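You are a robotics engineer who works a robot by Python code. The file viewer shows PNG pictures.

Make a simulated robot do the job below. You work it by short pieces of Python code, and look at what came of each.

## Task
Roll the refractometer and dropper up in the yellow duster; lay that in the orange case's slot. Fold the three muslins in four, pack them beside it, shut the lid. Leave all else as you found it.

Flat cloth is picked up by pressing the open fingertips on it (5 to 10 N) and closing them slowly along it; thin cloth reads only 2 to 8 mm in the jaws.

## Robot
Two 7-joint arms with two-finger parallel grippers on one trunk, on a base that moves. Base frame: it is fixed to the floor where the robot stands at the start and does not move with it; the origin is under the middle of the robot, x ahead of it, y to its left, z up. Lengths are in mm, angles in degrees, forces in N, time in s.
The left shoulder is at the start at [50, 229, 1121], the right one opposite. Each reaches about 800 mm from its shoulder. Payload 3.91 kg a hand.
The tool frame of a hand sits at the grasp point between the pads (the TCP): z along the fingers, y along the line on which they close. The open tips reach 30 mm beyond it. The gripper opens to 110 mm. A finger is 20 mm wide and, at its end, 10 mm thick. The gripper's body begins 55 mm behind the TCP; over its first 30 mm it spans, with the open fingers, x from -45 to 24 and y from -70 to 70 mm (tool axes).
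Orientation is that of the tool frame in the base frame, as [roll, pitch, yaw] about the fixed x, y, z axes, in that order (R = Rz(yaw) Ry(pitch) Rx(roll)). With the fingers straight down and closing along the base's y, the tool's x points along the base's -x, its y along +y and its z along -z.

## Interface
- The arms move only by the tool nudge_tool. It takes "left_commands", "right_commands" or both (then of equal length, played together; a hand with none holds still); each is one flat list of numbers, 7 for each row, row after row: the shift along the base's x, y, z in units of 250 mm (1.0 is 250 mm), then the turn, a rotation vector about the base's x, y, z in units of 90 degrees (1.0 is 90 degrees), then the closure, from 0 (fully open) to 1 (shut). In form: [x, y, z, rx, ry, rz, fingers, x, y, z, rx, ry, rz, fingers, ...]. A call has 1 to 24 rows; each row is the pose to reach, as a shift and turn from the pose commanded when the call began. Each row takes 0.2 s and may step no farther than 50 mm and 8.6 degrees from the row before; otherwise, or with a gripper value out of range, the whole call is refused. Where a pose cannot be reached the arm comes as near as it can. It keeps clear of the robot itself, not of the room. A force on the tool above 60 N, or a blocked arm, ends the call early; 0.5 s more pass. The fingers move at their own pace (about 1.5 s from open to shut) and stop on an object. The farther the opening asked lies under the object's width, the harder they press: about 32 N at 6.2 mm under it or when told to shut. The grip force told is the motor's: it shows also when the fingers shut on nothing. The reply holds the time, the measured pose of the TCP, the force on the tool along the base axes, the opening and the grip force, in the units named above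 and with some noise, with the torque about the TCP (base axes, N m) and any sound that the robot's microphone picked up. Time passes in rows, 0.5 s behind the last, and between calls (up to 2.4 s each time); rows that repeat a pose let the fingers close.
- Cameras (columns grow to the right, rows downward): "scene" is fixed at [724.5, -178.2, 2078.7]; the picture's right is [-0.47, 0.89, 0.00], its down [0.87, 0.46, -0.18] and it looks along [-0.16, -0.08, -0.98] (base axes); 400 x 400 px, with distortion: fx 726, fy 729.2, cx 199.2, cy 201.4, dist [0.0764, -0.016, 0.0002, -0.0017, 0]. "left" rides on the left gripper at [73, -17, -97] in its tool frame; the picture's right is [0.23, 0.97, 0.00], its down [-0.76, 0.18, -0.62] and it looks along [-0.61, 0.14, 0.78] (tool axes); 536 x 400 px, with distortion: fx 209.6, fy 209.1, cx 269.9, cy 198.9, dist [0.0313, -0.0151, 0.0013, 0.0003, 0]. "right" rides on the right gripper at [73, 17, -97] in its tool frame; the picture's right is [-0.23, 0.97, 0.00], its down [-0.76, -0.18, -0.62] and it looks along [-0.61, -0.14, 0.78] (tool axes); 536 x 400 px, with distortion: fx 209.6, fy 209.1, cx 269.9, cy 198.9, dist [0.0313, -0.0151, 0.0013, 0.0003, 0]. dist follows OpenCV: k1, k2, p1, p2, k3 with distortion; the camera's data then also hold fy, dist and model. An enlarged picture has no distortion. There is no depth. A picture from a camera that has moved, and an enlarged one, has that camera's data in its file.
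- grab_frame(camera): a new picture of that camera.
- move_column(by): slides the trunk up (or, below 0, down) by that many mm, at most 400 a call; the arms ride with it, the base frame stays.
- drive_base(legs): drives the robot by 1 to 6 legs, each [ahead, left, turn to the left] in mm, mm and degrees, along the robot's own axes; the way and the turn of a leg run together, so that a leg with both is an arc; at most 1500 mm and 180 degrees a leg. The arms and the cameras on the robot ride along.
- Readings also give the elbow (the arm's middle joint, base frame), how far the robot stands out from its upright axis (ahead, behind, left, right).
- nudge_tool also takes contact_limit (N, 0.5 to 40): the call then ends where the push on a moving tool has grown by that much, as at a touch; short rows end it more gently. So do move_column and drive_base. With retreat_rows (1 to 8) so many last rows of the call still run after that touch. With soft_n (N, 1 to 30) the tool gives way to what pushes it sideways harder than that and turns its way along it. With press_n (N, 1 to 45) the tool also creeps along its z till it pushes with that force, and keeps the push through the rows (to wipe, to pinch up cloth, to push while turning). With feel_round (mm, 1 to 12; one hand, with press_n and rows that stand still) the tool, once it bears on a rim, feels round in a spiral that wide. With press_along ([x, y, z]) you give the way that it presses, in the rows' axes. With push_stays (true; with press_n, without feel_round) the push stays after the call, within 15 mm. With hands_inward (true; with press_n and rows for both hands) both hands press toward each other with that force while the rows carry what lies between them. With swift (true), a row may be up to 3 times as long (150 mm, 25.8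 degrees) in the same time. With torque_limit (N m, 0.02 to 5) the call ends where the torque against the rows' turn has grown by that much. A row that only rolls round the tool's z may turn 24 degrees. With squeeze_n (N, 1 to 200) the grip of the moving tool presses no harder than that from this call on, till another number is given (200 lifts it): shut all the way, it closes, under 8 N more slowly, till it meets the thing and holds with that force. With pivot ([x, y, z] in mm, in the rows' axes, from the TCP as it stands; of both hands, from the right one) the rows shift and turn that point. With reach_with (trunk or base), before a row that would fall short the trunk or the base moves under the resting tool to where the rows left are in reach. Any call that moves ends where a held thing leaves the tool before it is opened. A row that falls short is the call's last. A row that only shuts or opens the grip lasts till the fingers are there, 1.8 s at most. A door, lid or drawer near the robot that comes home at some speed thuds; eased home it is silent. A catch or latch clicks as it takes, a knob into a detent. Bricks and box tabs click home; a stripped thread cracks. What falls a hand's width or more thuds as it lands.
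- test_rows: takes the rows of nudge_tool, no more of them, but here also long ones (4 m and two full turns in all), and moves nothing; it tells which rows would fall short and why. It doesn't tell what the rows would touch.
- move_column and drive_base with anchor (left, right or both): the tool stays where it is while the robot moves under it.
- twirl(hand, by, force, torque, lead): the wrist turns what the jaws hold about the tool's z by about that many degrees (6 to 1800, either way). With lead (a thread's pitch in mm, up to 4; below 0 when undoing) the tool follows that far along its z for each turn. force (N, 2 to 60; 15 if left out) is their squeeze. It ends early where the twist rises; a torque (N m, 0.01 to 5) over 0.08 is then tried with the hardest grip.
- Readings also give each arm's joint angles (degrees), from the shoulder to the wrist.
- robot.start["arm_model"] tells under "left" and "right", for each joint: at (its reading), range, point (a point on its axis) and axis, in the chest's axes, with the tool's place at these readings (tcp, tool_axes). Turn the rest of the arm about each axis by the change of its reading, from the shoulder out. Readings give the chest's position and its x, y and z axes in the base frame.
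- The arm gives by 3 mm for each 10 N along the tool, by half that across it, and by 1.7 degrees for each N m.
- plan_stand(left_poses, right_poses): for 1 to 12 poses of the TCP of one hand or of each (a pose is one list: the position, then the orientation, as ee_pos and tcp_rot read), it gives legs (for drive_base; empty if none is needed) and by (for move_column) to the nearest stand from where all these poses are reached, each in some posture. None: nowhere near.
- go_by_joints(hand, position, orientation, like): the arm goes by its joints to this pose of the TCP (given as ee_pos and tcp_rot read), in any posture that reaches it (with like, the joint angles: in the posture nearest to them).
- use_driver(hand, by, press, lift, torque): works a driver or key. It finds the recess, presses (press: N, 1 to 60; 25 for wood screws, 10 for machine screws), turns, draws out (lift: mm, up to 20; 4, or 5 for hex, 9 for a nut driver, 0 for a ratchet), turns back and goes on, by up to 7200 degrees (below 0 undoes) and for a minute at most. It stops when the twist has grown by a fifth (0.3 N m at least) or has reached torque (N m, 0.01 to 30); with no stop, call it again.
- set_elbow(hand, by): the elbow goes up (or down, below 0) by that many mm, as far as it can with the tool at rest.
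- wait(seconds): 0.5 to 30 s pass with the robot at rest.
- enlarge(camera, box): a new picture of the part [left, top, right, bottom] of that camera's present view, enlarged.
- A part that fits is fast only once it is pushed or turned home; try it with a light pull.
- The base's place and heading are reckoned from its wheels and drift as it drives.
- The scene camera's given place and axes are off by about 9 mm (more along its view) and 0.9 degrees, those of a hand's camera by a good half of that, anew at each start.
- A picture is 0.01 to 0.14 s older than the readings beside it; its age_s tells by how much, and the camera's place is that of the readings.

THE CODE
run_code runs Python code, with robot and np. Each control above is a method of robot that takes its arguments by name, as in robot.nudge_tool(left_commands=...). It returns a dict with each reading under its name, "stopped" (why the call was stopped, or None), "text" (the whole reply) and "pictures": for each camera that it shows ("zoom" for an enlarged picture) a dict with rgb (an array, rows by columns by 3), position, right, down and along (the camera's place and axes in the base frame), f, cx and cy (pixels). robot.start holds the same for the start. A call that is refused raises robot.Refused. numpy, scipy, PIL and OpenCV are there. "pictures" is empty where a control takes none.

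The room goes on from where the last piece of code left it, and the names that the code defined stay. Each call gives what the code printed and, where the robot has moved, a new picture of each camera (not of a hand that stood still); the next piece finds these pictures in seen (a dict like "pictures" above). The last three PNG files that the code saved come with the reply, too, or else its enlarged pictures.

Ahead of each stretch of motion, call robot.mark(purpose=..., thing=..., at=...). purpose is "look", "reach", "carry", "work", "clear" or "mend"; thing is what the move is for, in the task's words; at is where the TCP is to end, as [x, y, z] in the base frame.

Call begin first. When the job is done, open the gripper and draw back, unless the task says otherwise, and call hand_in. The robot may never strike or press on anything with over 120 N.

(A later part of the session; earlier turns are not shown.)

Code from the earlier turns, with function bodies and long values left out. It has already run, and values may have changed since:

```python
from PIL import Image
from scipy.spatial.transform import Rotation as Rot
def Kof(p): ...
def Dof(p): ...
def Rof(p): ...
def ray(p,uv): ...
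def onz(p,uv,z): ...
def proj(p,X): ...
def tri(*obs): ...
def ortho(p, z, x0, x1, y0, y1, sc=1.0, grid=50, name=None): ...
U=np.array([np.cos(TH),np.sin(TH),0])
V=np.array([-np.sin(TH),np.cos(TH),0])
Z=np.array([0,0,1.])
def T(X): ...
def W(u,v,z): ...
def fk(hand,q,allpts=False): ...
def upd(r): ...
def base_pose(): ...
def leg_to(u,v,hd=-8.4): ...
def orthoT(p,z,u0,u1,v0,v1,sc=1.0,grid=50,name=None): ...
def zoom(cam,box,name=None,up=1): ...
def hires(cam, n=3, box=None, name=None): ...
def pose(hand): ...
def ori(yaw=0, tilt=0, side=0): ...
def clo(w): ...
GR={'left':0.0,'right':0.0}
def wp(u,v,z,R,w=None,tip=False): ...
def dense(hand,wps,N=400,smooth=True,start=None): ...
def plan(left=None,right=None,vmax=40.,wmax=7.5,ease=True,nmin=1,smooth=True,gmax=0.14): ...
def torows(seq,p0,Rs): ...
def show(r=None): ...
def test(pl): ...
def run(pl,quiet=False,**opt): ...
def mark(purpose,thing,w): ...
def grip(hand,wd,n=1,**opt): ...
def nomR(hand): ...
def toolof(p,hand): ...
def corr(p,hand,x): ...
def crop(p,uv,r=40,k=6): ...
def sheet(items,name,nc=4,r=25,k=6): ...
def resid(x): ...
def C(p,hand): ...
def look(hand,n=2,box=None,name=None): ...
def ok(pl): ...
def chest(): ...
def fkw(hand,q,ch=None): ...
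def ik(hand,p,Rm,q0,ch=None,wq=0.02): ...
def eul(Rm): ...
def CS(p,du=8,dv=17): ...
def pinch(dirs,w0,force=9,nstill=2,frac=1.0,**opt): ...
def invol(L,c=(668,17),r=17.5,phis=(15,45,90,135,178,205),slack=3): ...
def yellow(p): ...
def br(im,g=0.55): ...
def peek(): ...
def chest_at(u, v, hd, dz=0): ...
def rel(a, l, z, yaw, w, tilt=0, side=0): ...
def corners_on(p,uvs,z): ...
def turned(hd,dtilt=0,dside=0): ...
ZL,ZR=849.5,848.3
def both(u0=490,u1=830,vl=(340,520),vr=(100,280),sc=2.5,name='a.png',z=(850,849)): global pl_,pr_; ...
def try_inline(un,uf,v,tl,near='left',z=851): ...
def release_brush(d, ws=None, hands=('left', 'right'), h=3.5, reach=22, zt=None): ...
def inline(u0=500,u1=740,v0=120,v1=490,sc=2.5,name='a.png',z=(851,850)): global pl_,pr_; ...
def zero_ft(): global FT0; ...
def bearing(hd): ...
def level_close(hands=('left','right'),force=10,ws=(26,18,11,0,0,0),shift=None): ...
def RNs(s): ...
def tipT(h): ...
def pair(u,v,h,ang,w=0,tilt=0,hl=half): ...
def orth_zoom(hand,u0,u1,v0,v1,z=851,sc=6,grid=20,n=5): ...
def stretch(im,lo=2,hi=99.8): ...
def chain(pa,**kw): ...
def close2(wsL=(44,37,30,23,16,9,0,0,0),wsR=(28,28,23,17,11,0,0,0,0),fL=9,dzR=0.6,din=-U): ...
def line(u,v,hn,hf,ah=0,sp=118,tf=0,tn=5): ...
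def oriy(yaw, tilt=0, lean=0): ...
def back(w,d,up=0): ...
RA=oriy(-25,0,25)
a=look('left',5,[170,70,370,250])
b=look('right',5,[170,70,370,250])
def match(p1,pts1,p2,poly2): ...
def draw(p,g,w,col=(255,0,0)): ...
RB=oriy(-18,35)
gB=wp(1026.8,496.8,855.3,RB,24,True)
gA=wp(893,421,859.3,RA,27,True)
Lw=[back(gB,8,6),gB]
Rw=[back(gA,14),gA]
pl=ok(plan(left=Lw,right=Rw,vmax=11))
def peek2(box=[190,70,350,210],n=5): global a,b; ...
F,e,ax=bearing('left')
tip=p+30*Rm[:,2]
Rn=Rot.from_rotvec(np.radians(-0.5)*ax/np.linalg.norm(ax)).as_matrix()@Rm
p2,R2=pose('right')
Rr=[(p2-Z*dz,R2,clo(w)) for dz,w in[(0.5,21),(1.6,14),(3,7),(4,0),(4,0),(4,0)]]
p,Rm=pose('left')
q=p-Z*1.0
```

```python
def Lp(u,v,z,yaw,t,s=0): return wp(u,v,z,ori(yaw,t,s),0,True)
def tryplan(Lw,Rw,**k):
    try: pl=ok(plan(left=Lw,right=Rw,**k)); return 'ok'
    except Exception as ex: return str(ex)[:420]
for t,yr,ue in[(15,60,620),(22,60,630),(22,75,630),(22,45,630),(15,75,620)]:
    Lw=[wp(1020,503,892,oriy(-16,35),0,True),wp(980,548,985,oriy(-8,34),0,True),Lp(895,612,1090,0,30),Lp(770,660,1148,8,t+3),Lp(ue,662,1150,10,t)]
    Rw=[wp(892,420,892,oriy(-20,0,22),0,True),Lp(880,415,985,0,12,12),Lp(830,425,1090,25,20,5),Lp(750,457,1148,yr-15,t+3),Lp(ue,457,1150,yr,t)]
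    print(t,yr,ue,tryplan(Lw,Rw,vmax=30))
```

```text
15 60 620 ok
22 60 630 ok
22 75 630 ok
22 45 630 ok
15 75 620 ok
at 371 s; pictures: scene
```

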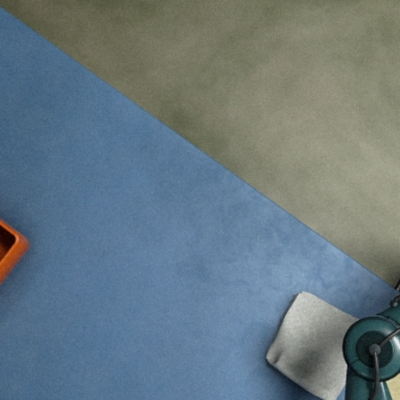

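```python
t,yr,ue=15,65,620
Lw=[wp(1020,503,892,oriy(-16,35),0,True),wp(980,548,985,oriy(-8,34),0,True),Lp(895,612,1090,0,30),Lp(770,660,1148,8,t+3),Lp(ue,662,1150,10,t)]
Rw=[wp(892,420,892,oriy(-20,0,22),0,True),Lp(880,415,985,0,12,12),Lp(830,425,1090,25,20,5),Lp(750,457,1148,yr-15,t+3),Lp(ue,457,1150,yr,t)]
pl=ok(plan(left=Lw,right=Rw,vmax=30))
mark('work','third muslin (spread it)',Lw[-1]); r=run(pl)
peek2([60,0,480,260],2)
```

```text
L tcp [ 611.1  662.5 1174.1] tip [ 618.7  662.2 1145.1] z [0.26, -0.01, -0.97] y [-0.16, 0.99, -0.05] F [ 0.9 -5.5  0.5] w 2.1 gf 6.8 q [126, 48, -78, 122, -63, 104, -92] elb [ 510.   941.6 1254.9]
R tcp [ 612.1  457.4 1178.9] tip [ 620.   457.4 1149.9] z [0.26, -0.0, -0.97] y [-0.88, 0.41, -0.24] F [ 0.2  5.2 -1. ] w 1.5 gf 27.3 q [122, 22, -74, 110, -67, 105, -152] elb [ 586.8  168.6 1281. ]
t 375.9 chest [ 286.5  493.  1121.8] stopped None
left joints allow a turn about the tool's z of: [80.0, -280.0]
right joints allow a turn about the tool's z of: [350.0, -20.0]
at 377 s; pictures: scene, right, left, a.png
```

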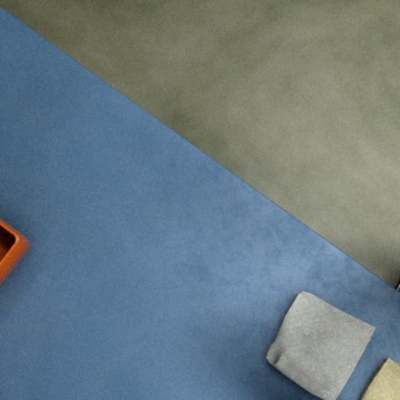

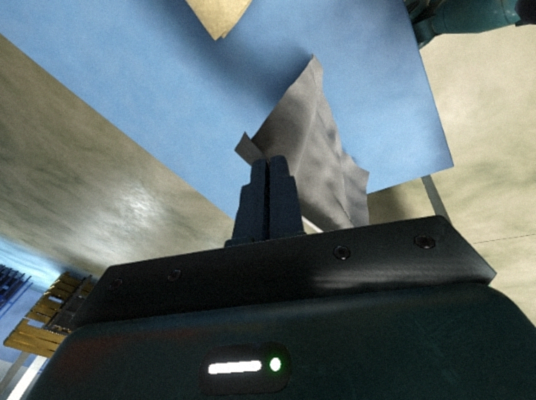

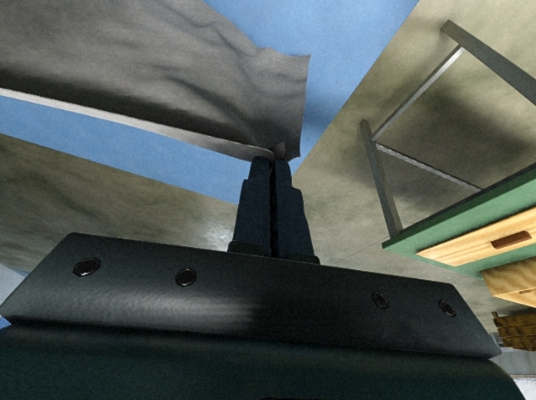

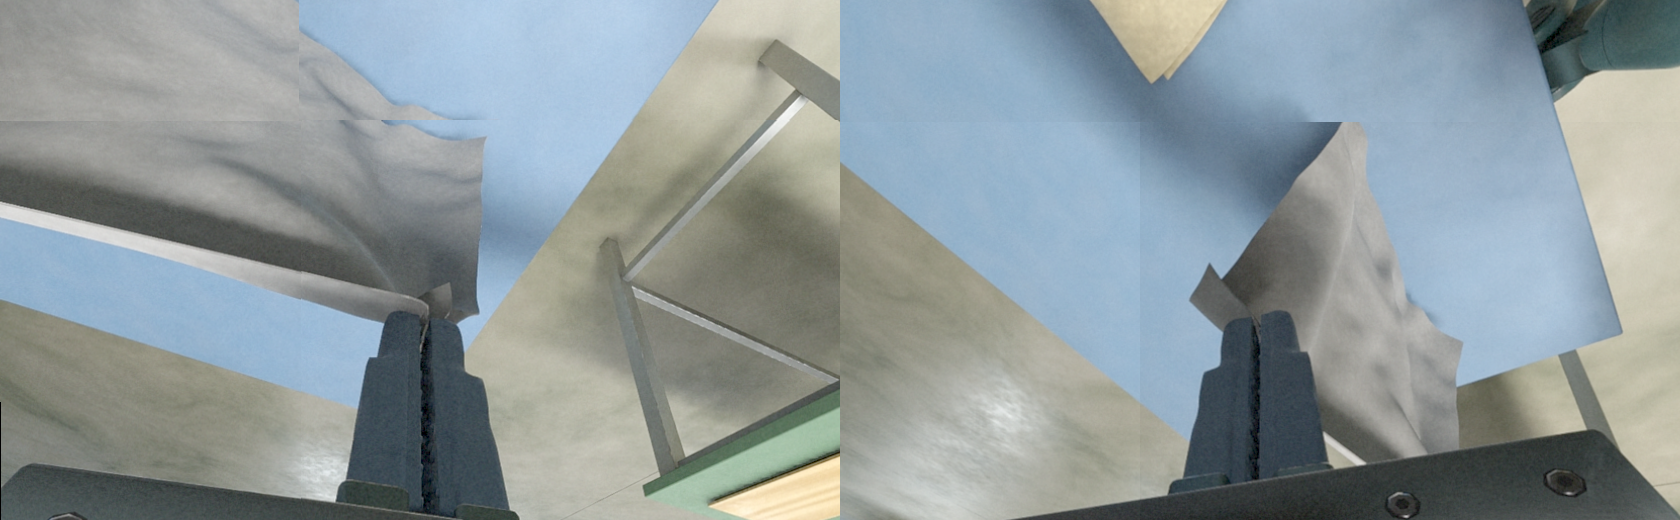

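```python
a=look('left',3,[0,0,360,240],'a.png'); b=look('right',3,[170,0,420,260],'b.png')
```

```text
at 380 s; pictures: a.png, b.png
```

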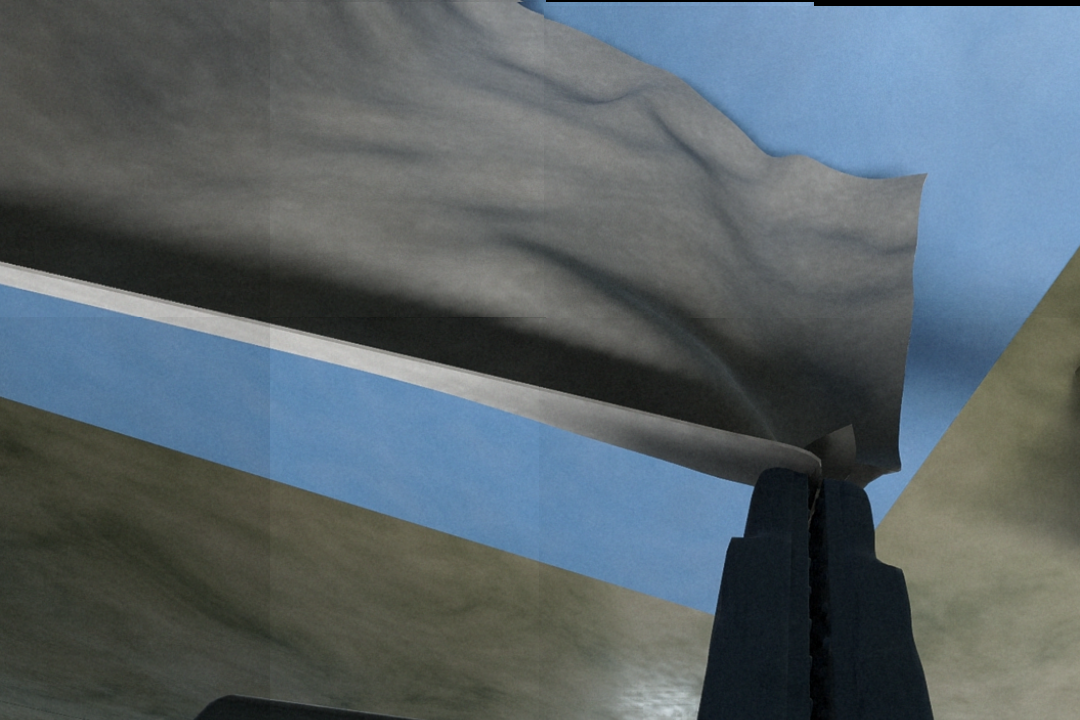

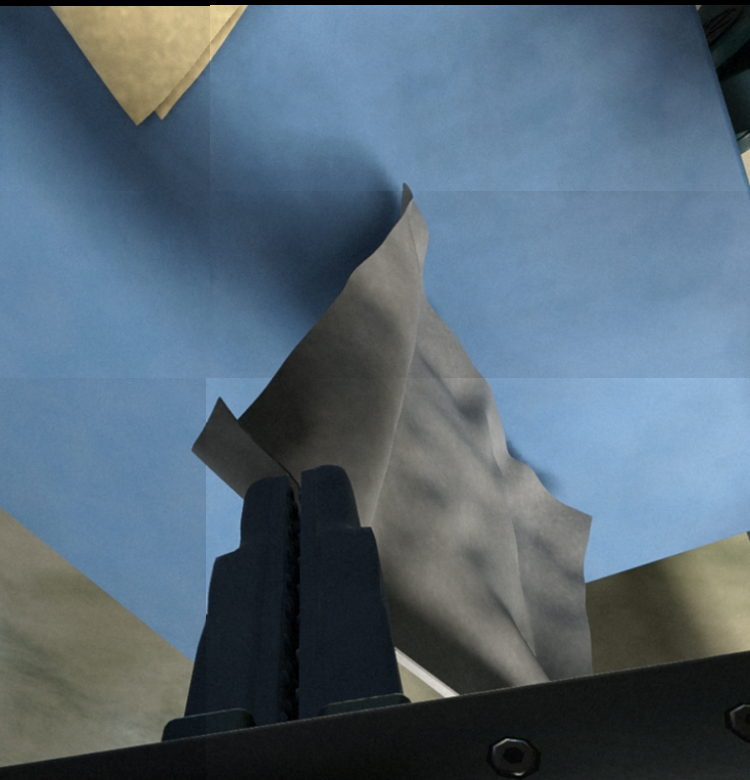

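```python
X,e=tri((a,(926,174)),(b,(592,518))); print('lower left',T(X),e)
for z in(850,865,880,895): print(z,'lower right',T(onz(b,(405,183),z)),'hem',T(onz(a,(680,80),z)),T(onz(a,(530,5),z)))
print(T(a['position']),T(b['position']))
```

```text
lower left [619.3 697.5 897.7] [0.3, 0.3]
850 lower right [628.6 460.6 850. ] hem [647.5 571.4 850. ] [648.5 497.1 850. ]
865 lower right [625.4 458.2 865. ] hem [642.7 573.8 865. ] [643.7 502.4 865. ]
880 lower right [622.3 455.9 880. ] hem [637.9 576.3 880. ] [638.8 507.6 880. ]
895 lower right [619.1 453.6 895. ] hem [633.1 578.7 895. ] [634.  512.8 895. ]
[ 521.1  635.  1245.7] [ 541.2  396.2 1264.6]
at 380 s; pictures: none, as the robot has not moved
```

```python
def two(u,h,t=15,yl=12,yr=65,vm=560,sp=198,du=0,dh=0): return (Lp(u,vm+sp/2,ZL+h,yl,t),Lp(u+du,vm-sp/2,ZR+h+4+dh,yr,t))
P=[two(622,262,15),two(640,236,14),two(680,204,11,yr=62),two(730,162,8,yr=58),two(775,126,6,yr=54),two(812,112,6,yr=50)]
Pb=[two(812,112,6,yr=50),two(770,108,10,yr=54),two(735,92,14,yr=60),two(708,68,18,yr=66),two(690,38,22,yr=70),two(683,10,25,yr=72)]
pl=plan(left=[p[0] for p in P],right=[p[1] for p in P],vmax=24)
ok(chain(pl,left=[p[0] for p in Pb[1:]],right=[p[1] for p in Pb[1:]],vmax=24))
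mark('work','third muslin (first fold)',P[-1][0]); r=run(pl)
a=look('left',2,[0,0,536,260]); b=look('right',2,[0,0,536,260])
Image.fromarray(np.vstack([br(a['rgb']),br(b['rgb'])])).save('b.png')
Image.fromarray(np.hstack([orthoT(a,851,580,880,380,740,2,20),orthoT(b,850,580,880,380,740,2,20)])).save('a.png')
```

```text
L tcp [809.9 659.  990.8] tip [812.8 659.1 960.9] z [0.1, 0.0, -1.0] y [-0.21, 0.98, -0.02] F [ 0.2 -2.1  0.5] w 1.8 gf 6.7 q [100, 35, -94, 88, -86, 89, -115] elb [ 596.1  885.6 1166. ]
R tcp [808.9 460.7 993.1] tip [812.  460.7 963.3] z [0.11, 0.0, -0.99] y [-0.76, 0.65, -0.08] F [0.  1.7 0. ] w 1.5 gf 27.9 q [98, 16, -91, 79, -88, 90, -166] elb [ 638.6  200.5 1165.2]
t 382.9 chest [ 286.4  493.1 1121.4] stopped None
left joints allow a turn about the tool's z of: [50.0, -290.0]
right joints allow a turn about the tool's z of: [340.0, 0.0]
at 383 s; pictures: scene, right, left, b.png, a.png
```

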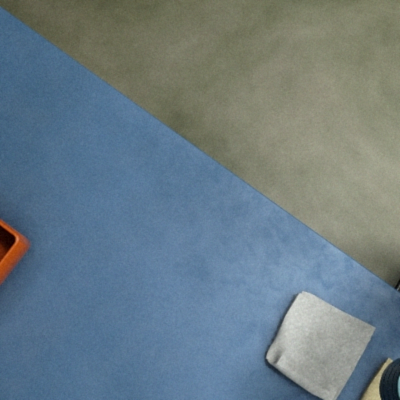

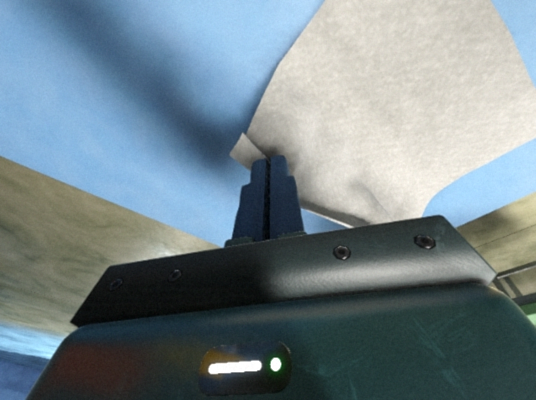

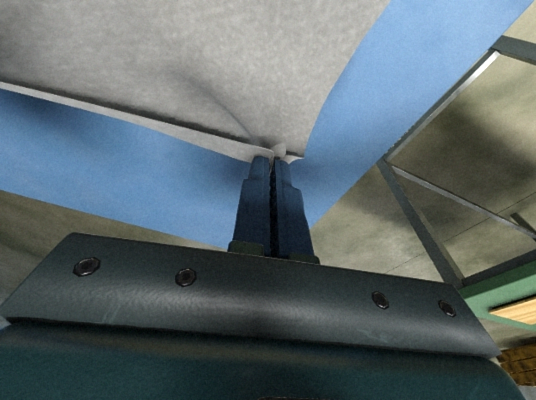

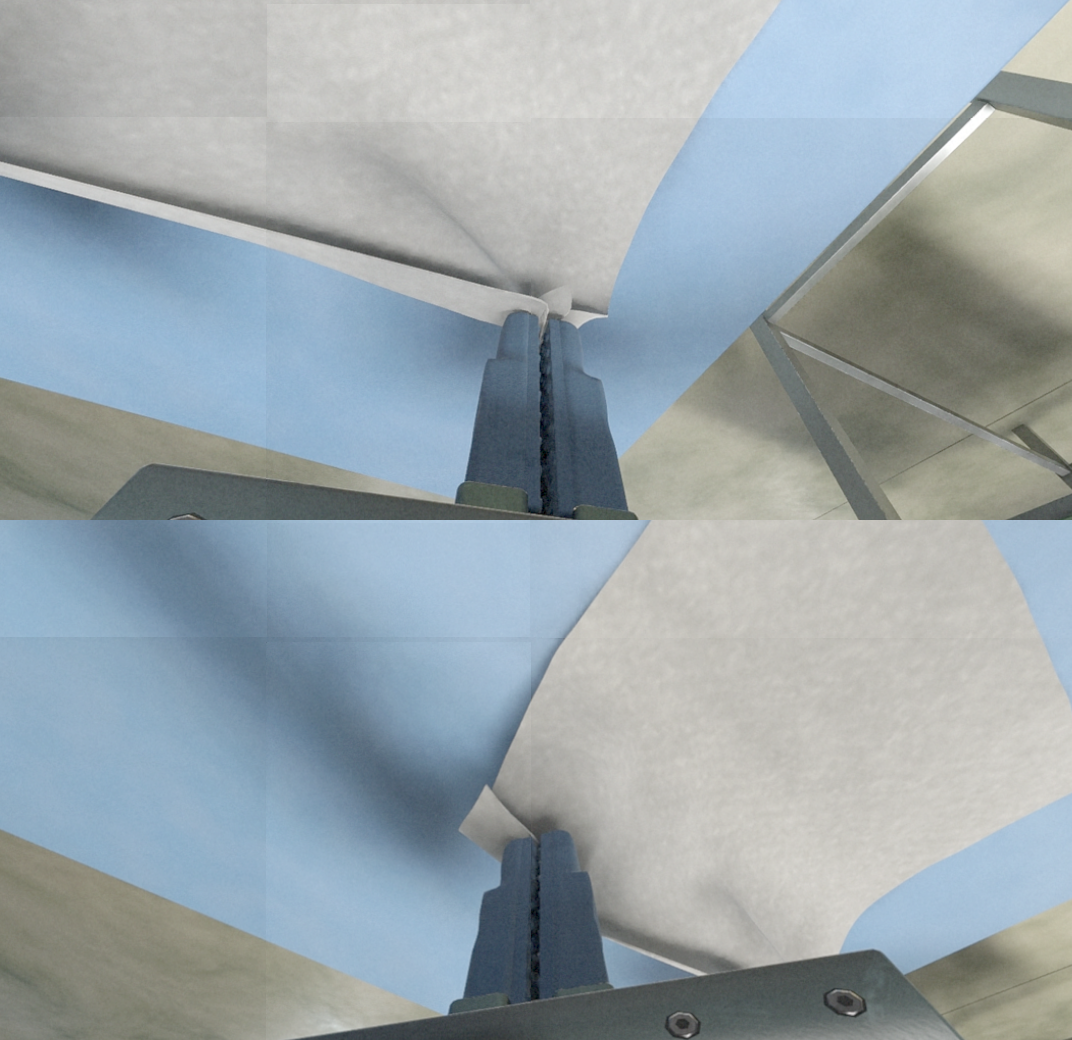

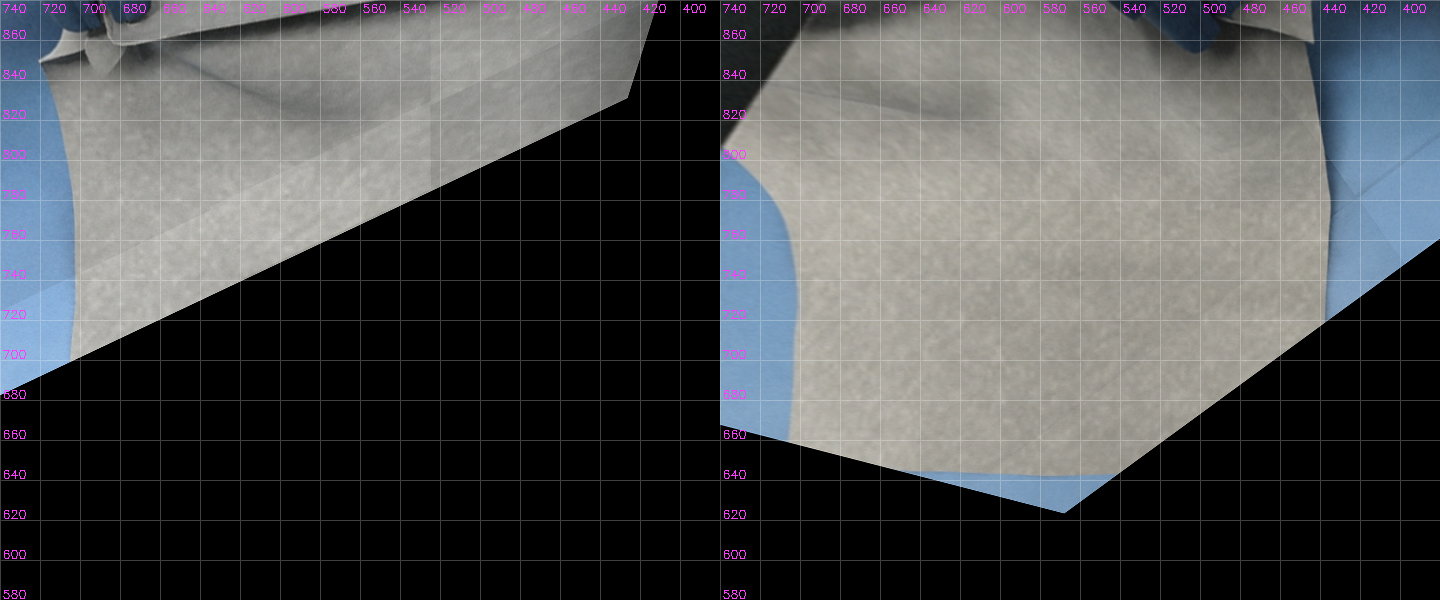

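```python
Pb=[two(775,108,10,yr=54,vm=561),two(738,96,14,14,yr=60,vm=562,sp=196),two(708,72,18,16,yr=66,vm=562,sp=196,du=-2),two(686,44,22,16,yr=70,vm=562,sp=196,du=-4),two(677,20,25,16,yr=72,vm=562,sp=196,du=-6,dh=-2)]
pl=ok(plan(left=[p[0] for p in Pb],right=[p[1] for p in Pb],vmax=22))
mark('work','third muslin (first fold)',Pb[-1][0]); r=run(pl)
a=look('left',3,[0,40,420,250]); b=look('right',3,[170,0,536,250])
Image.fromarray(br(a['rgb'])).save('b.png'); Image.fromarray(br(b['rgb'])).save('c.png')
Image.fromarray(np.hstack([orthoT(a,851,600,840,400,740,2.5,20),orthoT(b,850,600,840,400,740,2.5,20)])).save('a.png')
```

```text
L tcp [664.  659.4 897.4] tip [676.6 659.5 870.2] z [0.42, 0.0, -0.91] y [-0.25, 0.96, -0.11] F [ 1.2 -1.5  0.2] w 1.8 gf 7.3 q [92, 51, -105, 137, -124, 80, -73] elb [ 543.8  951.7 1123.9]
R tcp [658.2 463.6 898.7] tip [670.8 463.8 871.5] z [0.42, 0.01, -0.91] y [-0.87, 0.31, -0.4] F [ 0.6  0.5 -0.1] w 1.5 gf 27.7 q [96, 20, -105, 125, -118, 83, -143] elb [ 634.9  176.6 1144. ]
t 385.6 chest [ 286.5  492.9 1120.2] stopped None
left joints allow a turn about the tool's z of: [120.0, -280.0]
right joints allow a turn about the tool's z of: [340.0, -40.0]
at 386 s; pictures: scene, right, left, b.png, c.png, a.png
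```

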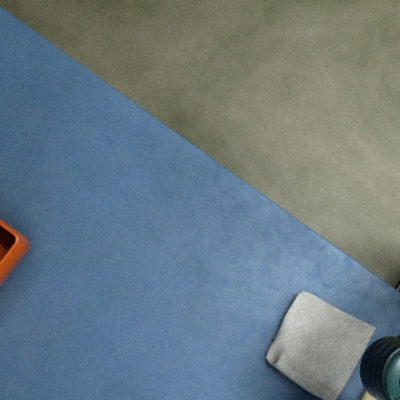

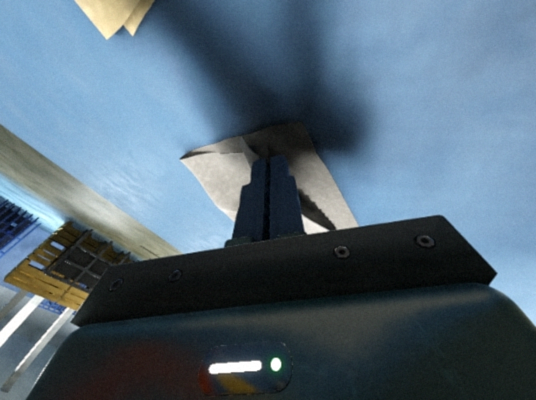

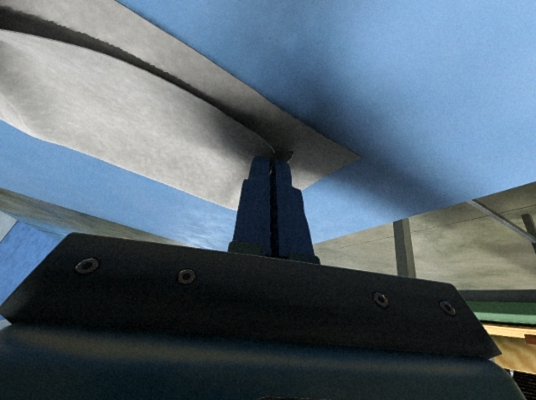

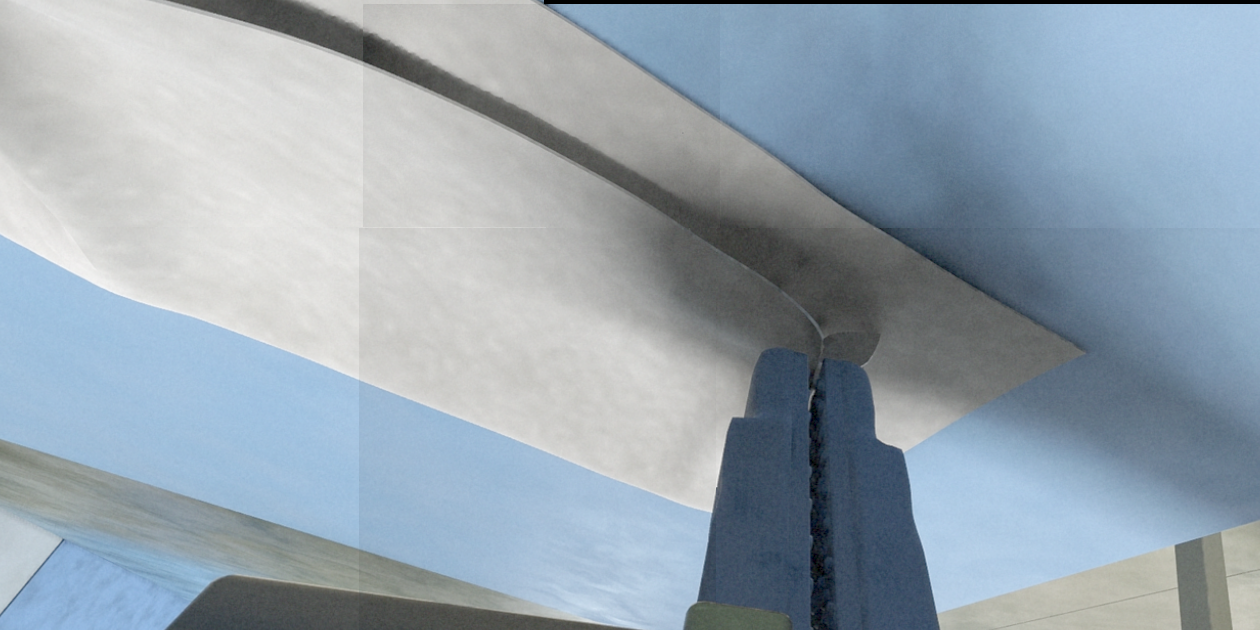

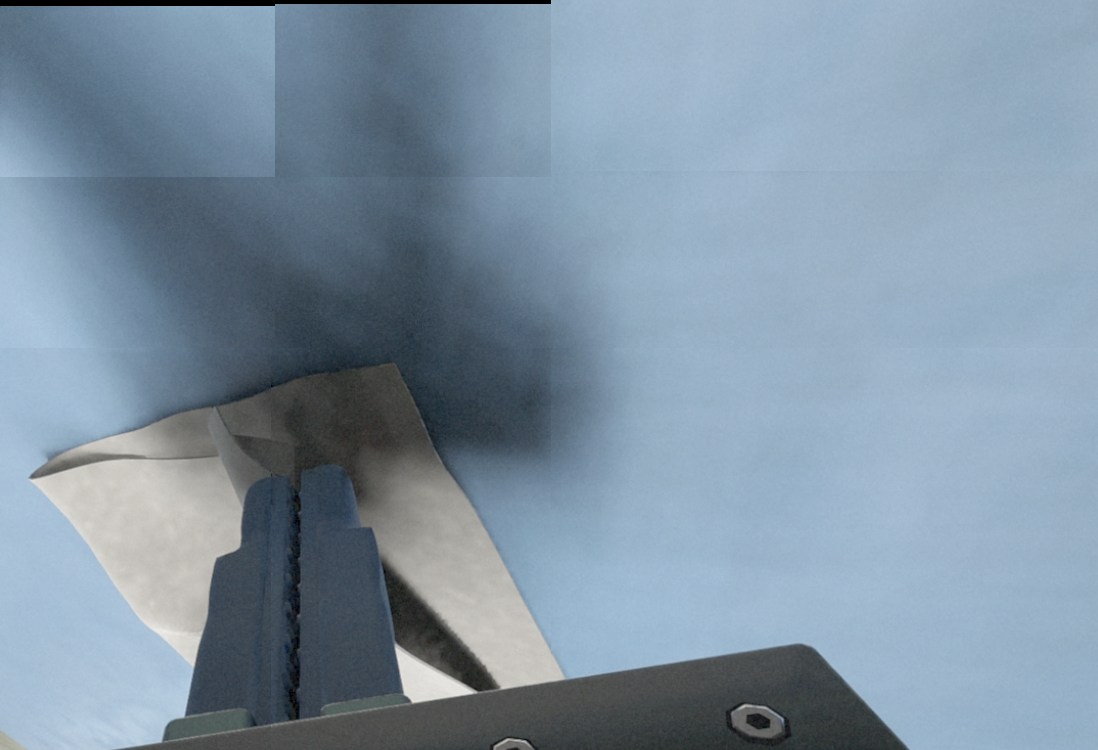

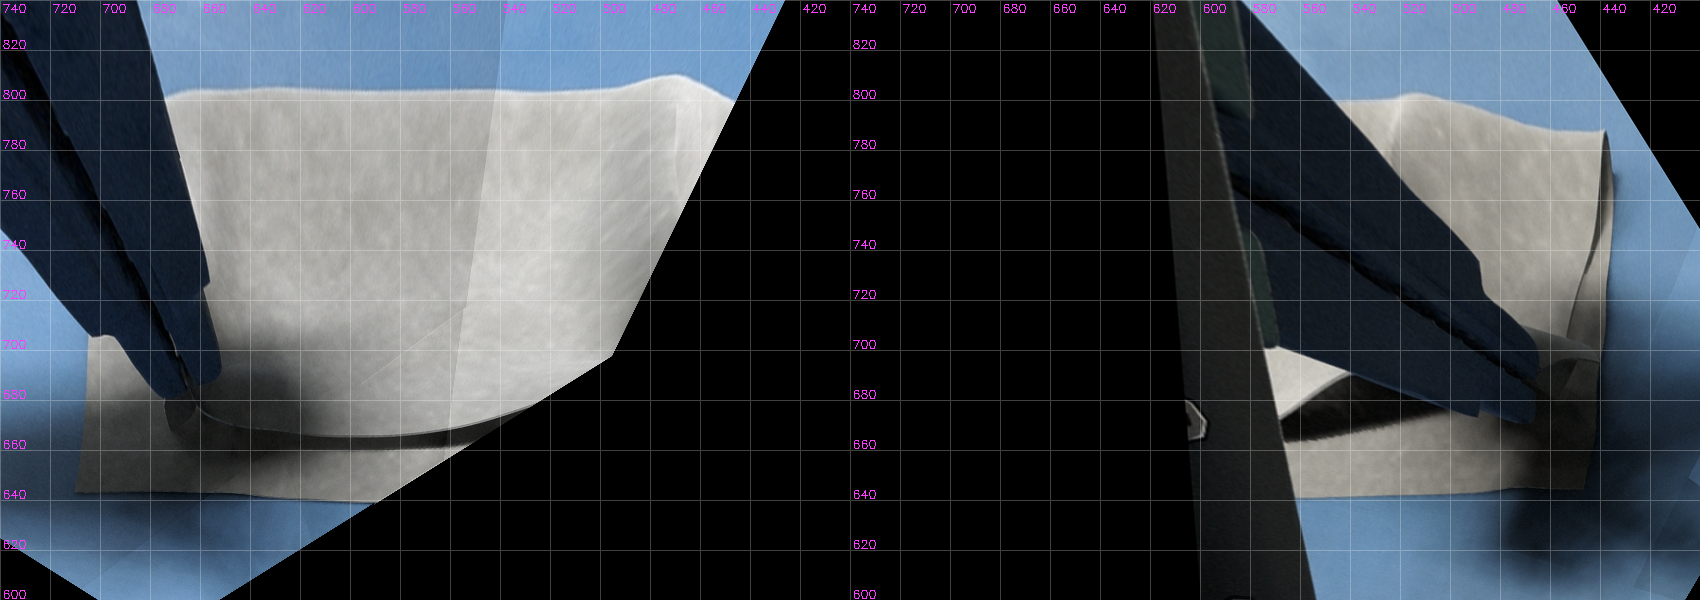

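```python
Pb=[two(673,9,25,16,yr=72,vm=564,sp=196,du=-8,dh=-6)]
pl=ok(plan(left=[p[0] for p in Pb],right=[p[1] for p in Pb],vmax=7))
mark('work','third muslin (first fold)',Pb[-1][0]); r=run(pl)
a=look('left',3,[0,40,420,250]); b=look('right',3,[170,0,536,250])
Image.fromarray(br(a['rgb'])).save('b.png')
Image.fromarray(np.hstack([orthoT(a,851,620,820,400,740,2.5,20),orthoT(b,850,620,820,400,740,2.5,20)])).save('a.png')
```

```text
L tcp [661.2 662.8 885.7] tip [673.7 662.9 858.5] z [0.42, 0.0, -0.91] y [-0.25, 0.96, -0.11] F [ 1.2 -1.5  0.7] w 1.8 gf 7.3 q [91, 52, -106, 137, -126, 79, -73] elb [ 541.5  954.3 1118.1]
R tcp [653.  465.9 882. ] tip [665.7 465.8 854.8] z [0.42, -0.0, -0.91] y [-0.86, 0.31, -0.4] F [ 0.6 -0.   0.5] w 1.5 gf 28.1 q [94, 19, -107, 125, -120, 84, -140] elb [ 637.8  184.3 1134. ]
t 386.7 chest [ 286.4  493.  1120.2] stopped None
left joints allow a turn about the tool's z of: [120.0, -280.0]
right joints allow a turn about the tool's z of: [340.0, -60.0]
at 387 s; pictures: scene, right, left, b.png, a.png
```

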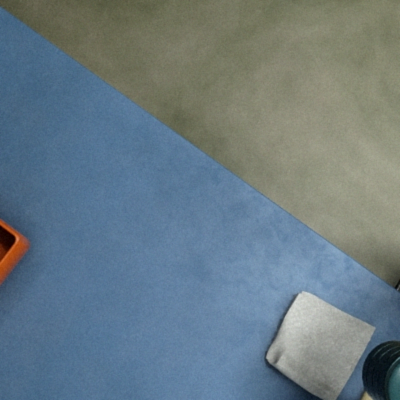

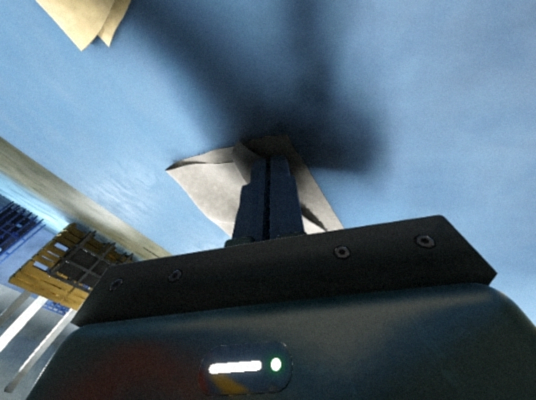

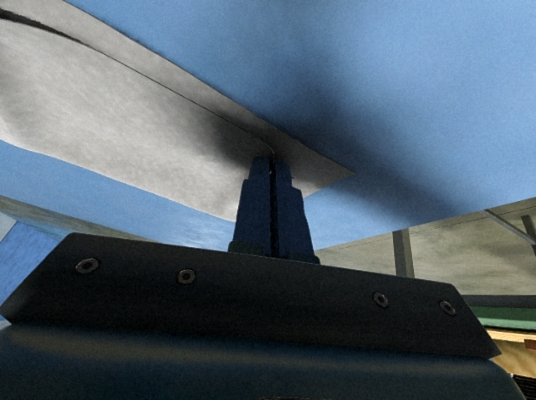

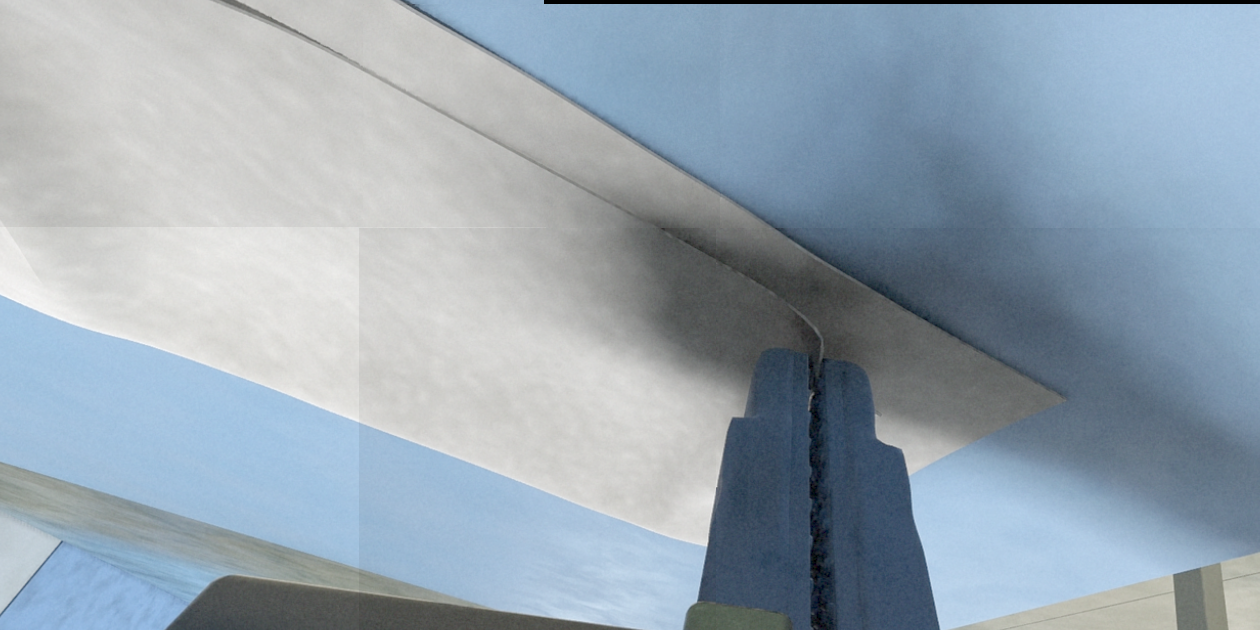

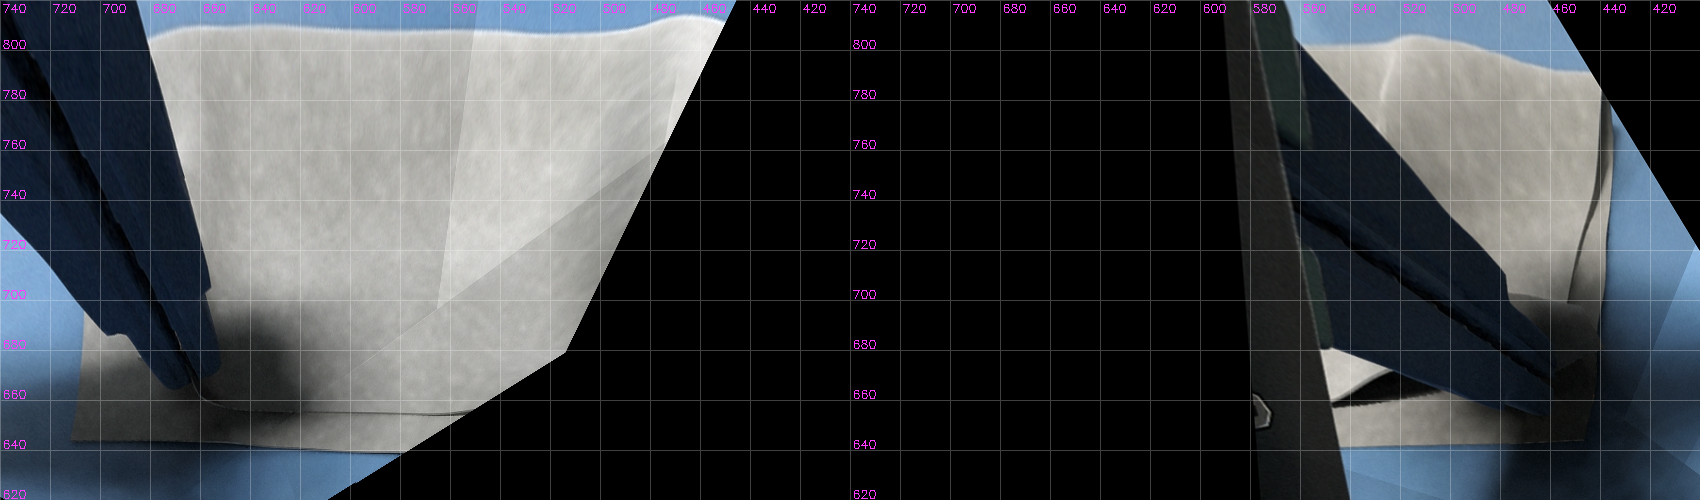

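```python
def line2(u,v,hn,hf,ah=0,sp=112,yf=90,w=(0,0)):
    return (wp(u,v,ZL+hn,ori(-2,5),w[0],True),wp(u+sp,v+4-ah,ZR+hf,ori(yf),w[1],True))
for yf in(90,80,70):
  for uL in(650,600,570):
    P=[(wp(660,670,ZL+50,ori(12,20),20,True),wp(690,470,ZR+60,ori(75,18),20,True)),line2(650,574,45,45,sp=125,yf=yf),line2(650,574,1,1,sp=112,yf=yf),line2(650,580,130,150,yf=yf),line2(uL,600,130,150,yf=yf),line2(uL,515,70,85,10,yf=yf),line2(uL,425,9,12,18,yf=yf)]
    print(yf,uL,tryplan([p[0] for p in P],[p[1] for p in P])[:250])
```

```text
90 650 left hand would fall short: row 10, 11, 12, 13, 14, 15, 16, 17, 18 (row 10: the arm would meet the other arm; short by 7.0 mm and 0.0 degrees; the last pose is in reach with the trunk moved by -200.0 mm; with reach_with the robot looks for a place fr
90 600 left hand would fall short: row 10, 11 (row 10: the arm would meet the other arm; short by 8.0 mm and 0.0 degrees; the last pose is in reach with the trunk moved by -300.0 mm; with reach_with the robot looks for a place from which the rows are in rea
90 570 left hand would fall short: row 11 (row 11: the arm would meet the other arm; short by 29.0 mm and 0.0 degrees; the last pose is in reach with the trunk moved by -250.0 mm; with reach_with the robot looks for a place from which the rows are in reach)
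80 650 left hand would fall short: row 13, 14, 15, 16, 17, 18 (row 13: the arm would meet the other arm; short by 12.0 mm and 0.0 degrees; the last pose is in reach with the trunk moved by -200.0 mm; with reach_with the robot looks for a place from which th
80 600 right hand would fall short: row 4, 5, 6, 7, 8, 9, 10, 11, 12, 13, 14, 15, 16, 17, 18, 19 (row 4: joint 7 at its end (1 is at the shoulder); short by 11.0 mm and 1.0 degrees; another posture of the arm reaches the last pose; with reach_with the robot
80 570 right hand would fall short: row 4, 5, 6, 7, 8, 9, 10, 11, 12, 13, 16, 17, 18, 19, 20 (row 4: joint 7 at its end (1 is at the shoulder); short by 9.0 mm and 1.0 degrees; another posture of the arm reaches the last pose; with reach_with the robot look
70 650 right hand would fall short: row 5, 6, 7, 8, 9, 10, 11, 12, 13, 14, 15, 16, 17, 18 (row 5: joint 7 at its end (1 is at the shoulder); short by 23.0 mm and 3.0 degrees; another posture of the arm reaches the last pose; with reach_with the robot looks 
70 600 right hand would fall short: row 5, 6, 7, 8, 9, 10, 11, 18, 19 (row 5: joint 7 at its end (1 is at the shoulder); short by 22.0 mm and 3.0 degrees; another posture of the arm reaches the last pose; with reach_with the robot looks for a place from whi
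70 570 right hand would fall short: row 5, 6, 7, 8, 9, 10, 11, 12 (row 5: joint 7 at its end (1 is at the shoulder); short by 20.0 mm and 2.0 degrees; another posture of the arm reaches the last pose; with reach_with the robot looks for a place from which t
at 387 s; pictures: scene
```

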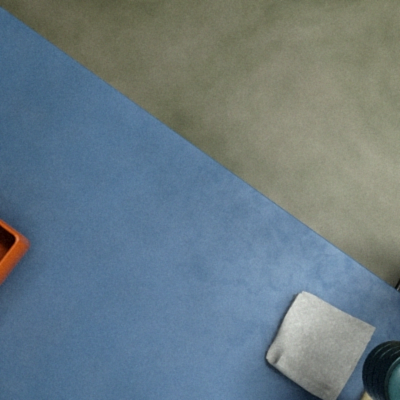

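```python
for sp in(112,106):
  for uL in(650,600):
    yf=-90
    P=[(wp(660,670,ZL+50,ori(12,20),20,True),wp(690,465,ZR+60,ori(55,15),20,True)),(wp(645,640,ZL+60,ori(6,10),40,True),wp(740,490,ZR+70,ori(-20,5),25,True)),line2(650,574,45,45,sp=125,yf=yf),line2(650,574,1,1,sp=sp,yf=yf),line2(650,580,130,150,sp=sp,yf=yf),line2(uL,600,130,150,sp=sp,yf=yf),line2(uL,515,70,85,10,sp=sp,yf=yf),line2(uL,425,9,12,18,sp=sp,yf=yf)]
    print(sp,uL,tryplan([p[0] for p in P],[p[1] for p in P])[:250])
```

```text
112 650 ok
112 600 ok
106 650 ok
106 600 ok
at 387 s; pictures: scene
```

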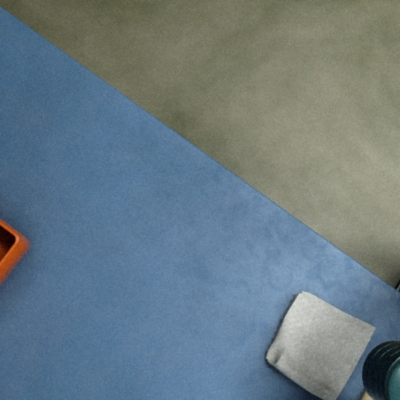

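```python
p,Rm=pose('left'); q,Rq=pose('right')
rb={'left':[(p-U*4+Z,Rm,1.0),(p-U*7.5+Z,Rm,1.0),(p-U*7.5+V*3+Z*1.5,Rm,clo(10)),(p-U*7.5+V*8+Z*3,Rm,clo(20)),(p-U*7.5+V*10+Z*6,Rm,clo(24)),(p-U*9+V*11+Z*18,Rm,clo(24))],
    'right':[(q-U*4+Z*2,Rq,1.0),(q-U*7.5+Z*2,Rq,1.0),(q-U*9+Z*4,Rq,clo(10)),(q-U*12+Z*7,Rq,clo(18)),(q-U*14+Z*11,Rq,clo(20)),(q-U*17+Z*22,Rq,clo(20))]}
Lw=[wp(658,672,ZL+50,ori(12,20),26,True),wp(650,645,ZL+62,ori(6,12),40,True),wp(648,600,ZL+55,ori(0,6),50,True),wp(650,574,ZL+45,ori(-2,5),53,True)]
Rw=[wp(660,466,ZR+58,ori(60,18),22,True),wp(725,480,ZR+72,ori(0,8),25,True),wp(772,540,ZR+62,ori(-65,0),28,True),wp(778,584,ZR+45,ori(-90),30,True)]
pl=ok(chain(rb,left=Lw,right=Rw,vmax=32,wmax=8))
mark('clear','third muslin',rb['left'][-1][0]); r=run(rb,True)
mark('reach','third muslin (second fold)',Lw[-1]); r=run({h:v[6:] for h,v in pl.items()})
inline(610,820,410,740)
```

```text
L tcp [647.3 573.9 924.4] tip [650.1 573.9 894.5] z [0.09, 0.0, -1.0] y [0.04, 1.0, 0.0] F [ 0.  -0.3  0.3] w 51.0 gf 0.1 q [98, 32, -99, 122, -93, 82, -92] elb [ 606.3  870.9 1154. ]
R tcp [778.1 583.9 923.1] tip [778.2 583.9 893.1] z [0.0, -0.0, -1.0] y [1.0, 0.0, 0.0] F [-0.1  0.3  0.3] w 29.4 gf 0.0 q [89, -5, -90, 62, -91, 90, -23] elb [ 643.9  314.2 1114.8]
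t 393.2 chest [ 286.7  493.1 1120.7] stopped None
left joints allow a turn about the tool's z of: [80.0, -260.0]
right joints allow a turn about the tool's z of: [190.0, -150.0]
at 393 s; pictures: scene, right, left, a.png
```

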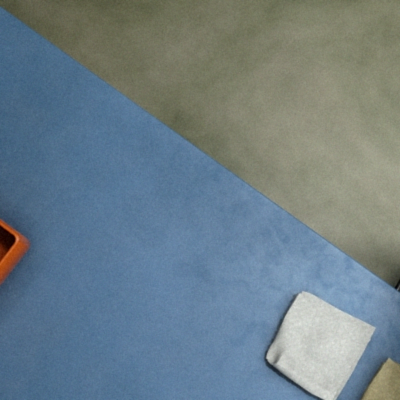

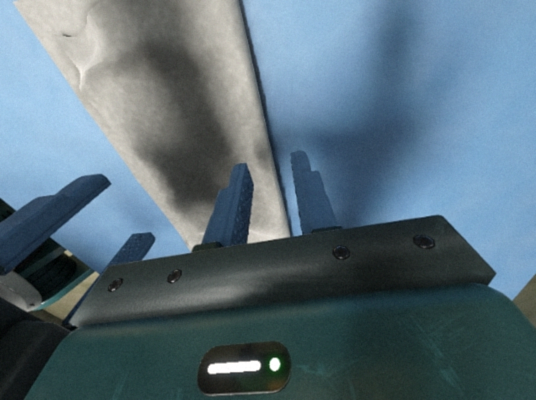

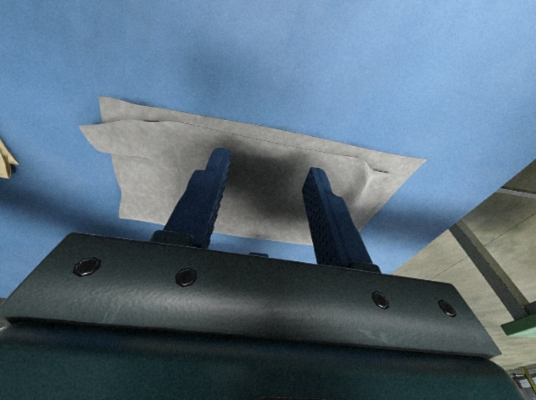

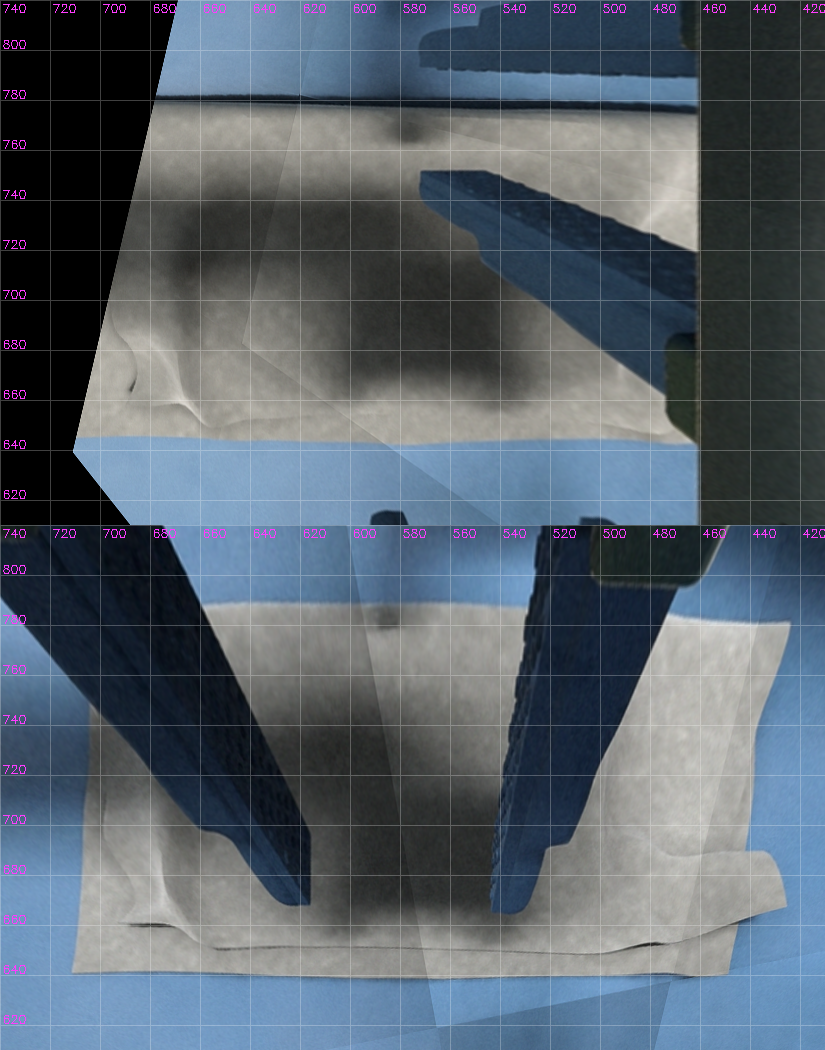

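```python
a=look('left',6,[70,88,210,200]); a2=look('left',6,[320,135,440,240]); b=look('right',6,[30,0,150,110])
h=660
f=lambda p: np.array(Image.fromarray(stretch(p['rgb'],0.5,99.9)).resize((int(p['rgb'].shape[1]*h/p['rgb'].shape[0]),h)))
Image.fromarray(np.hstack([f(a),f(a2)])).save('a.png'); Image.fromarray(f(b)).save('b.png')
```

```text
at 393 s; pictures: a.png, b.png
```

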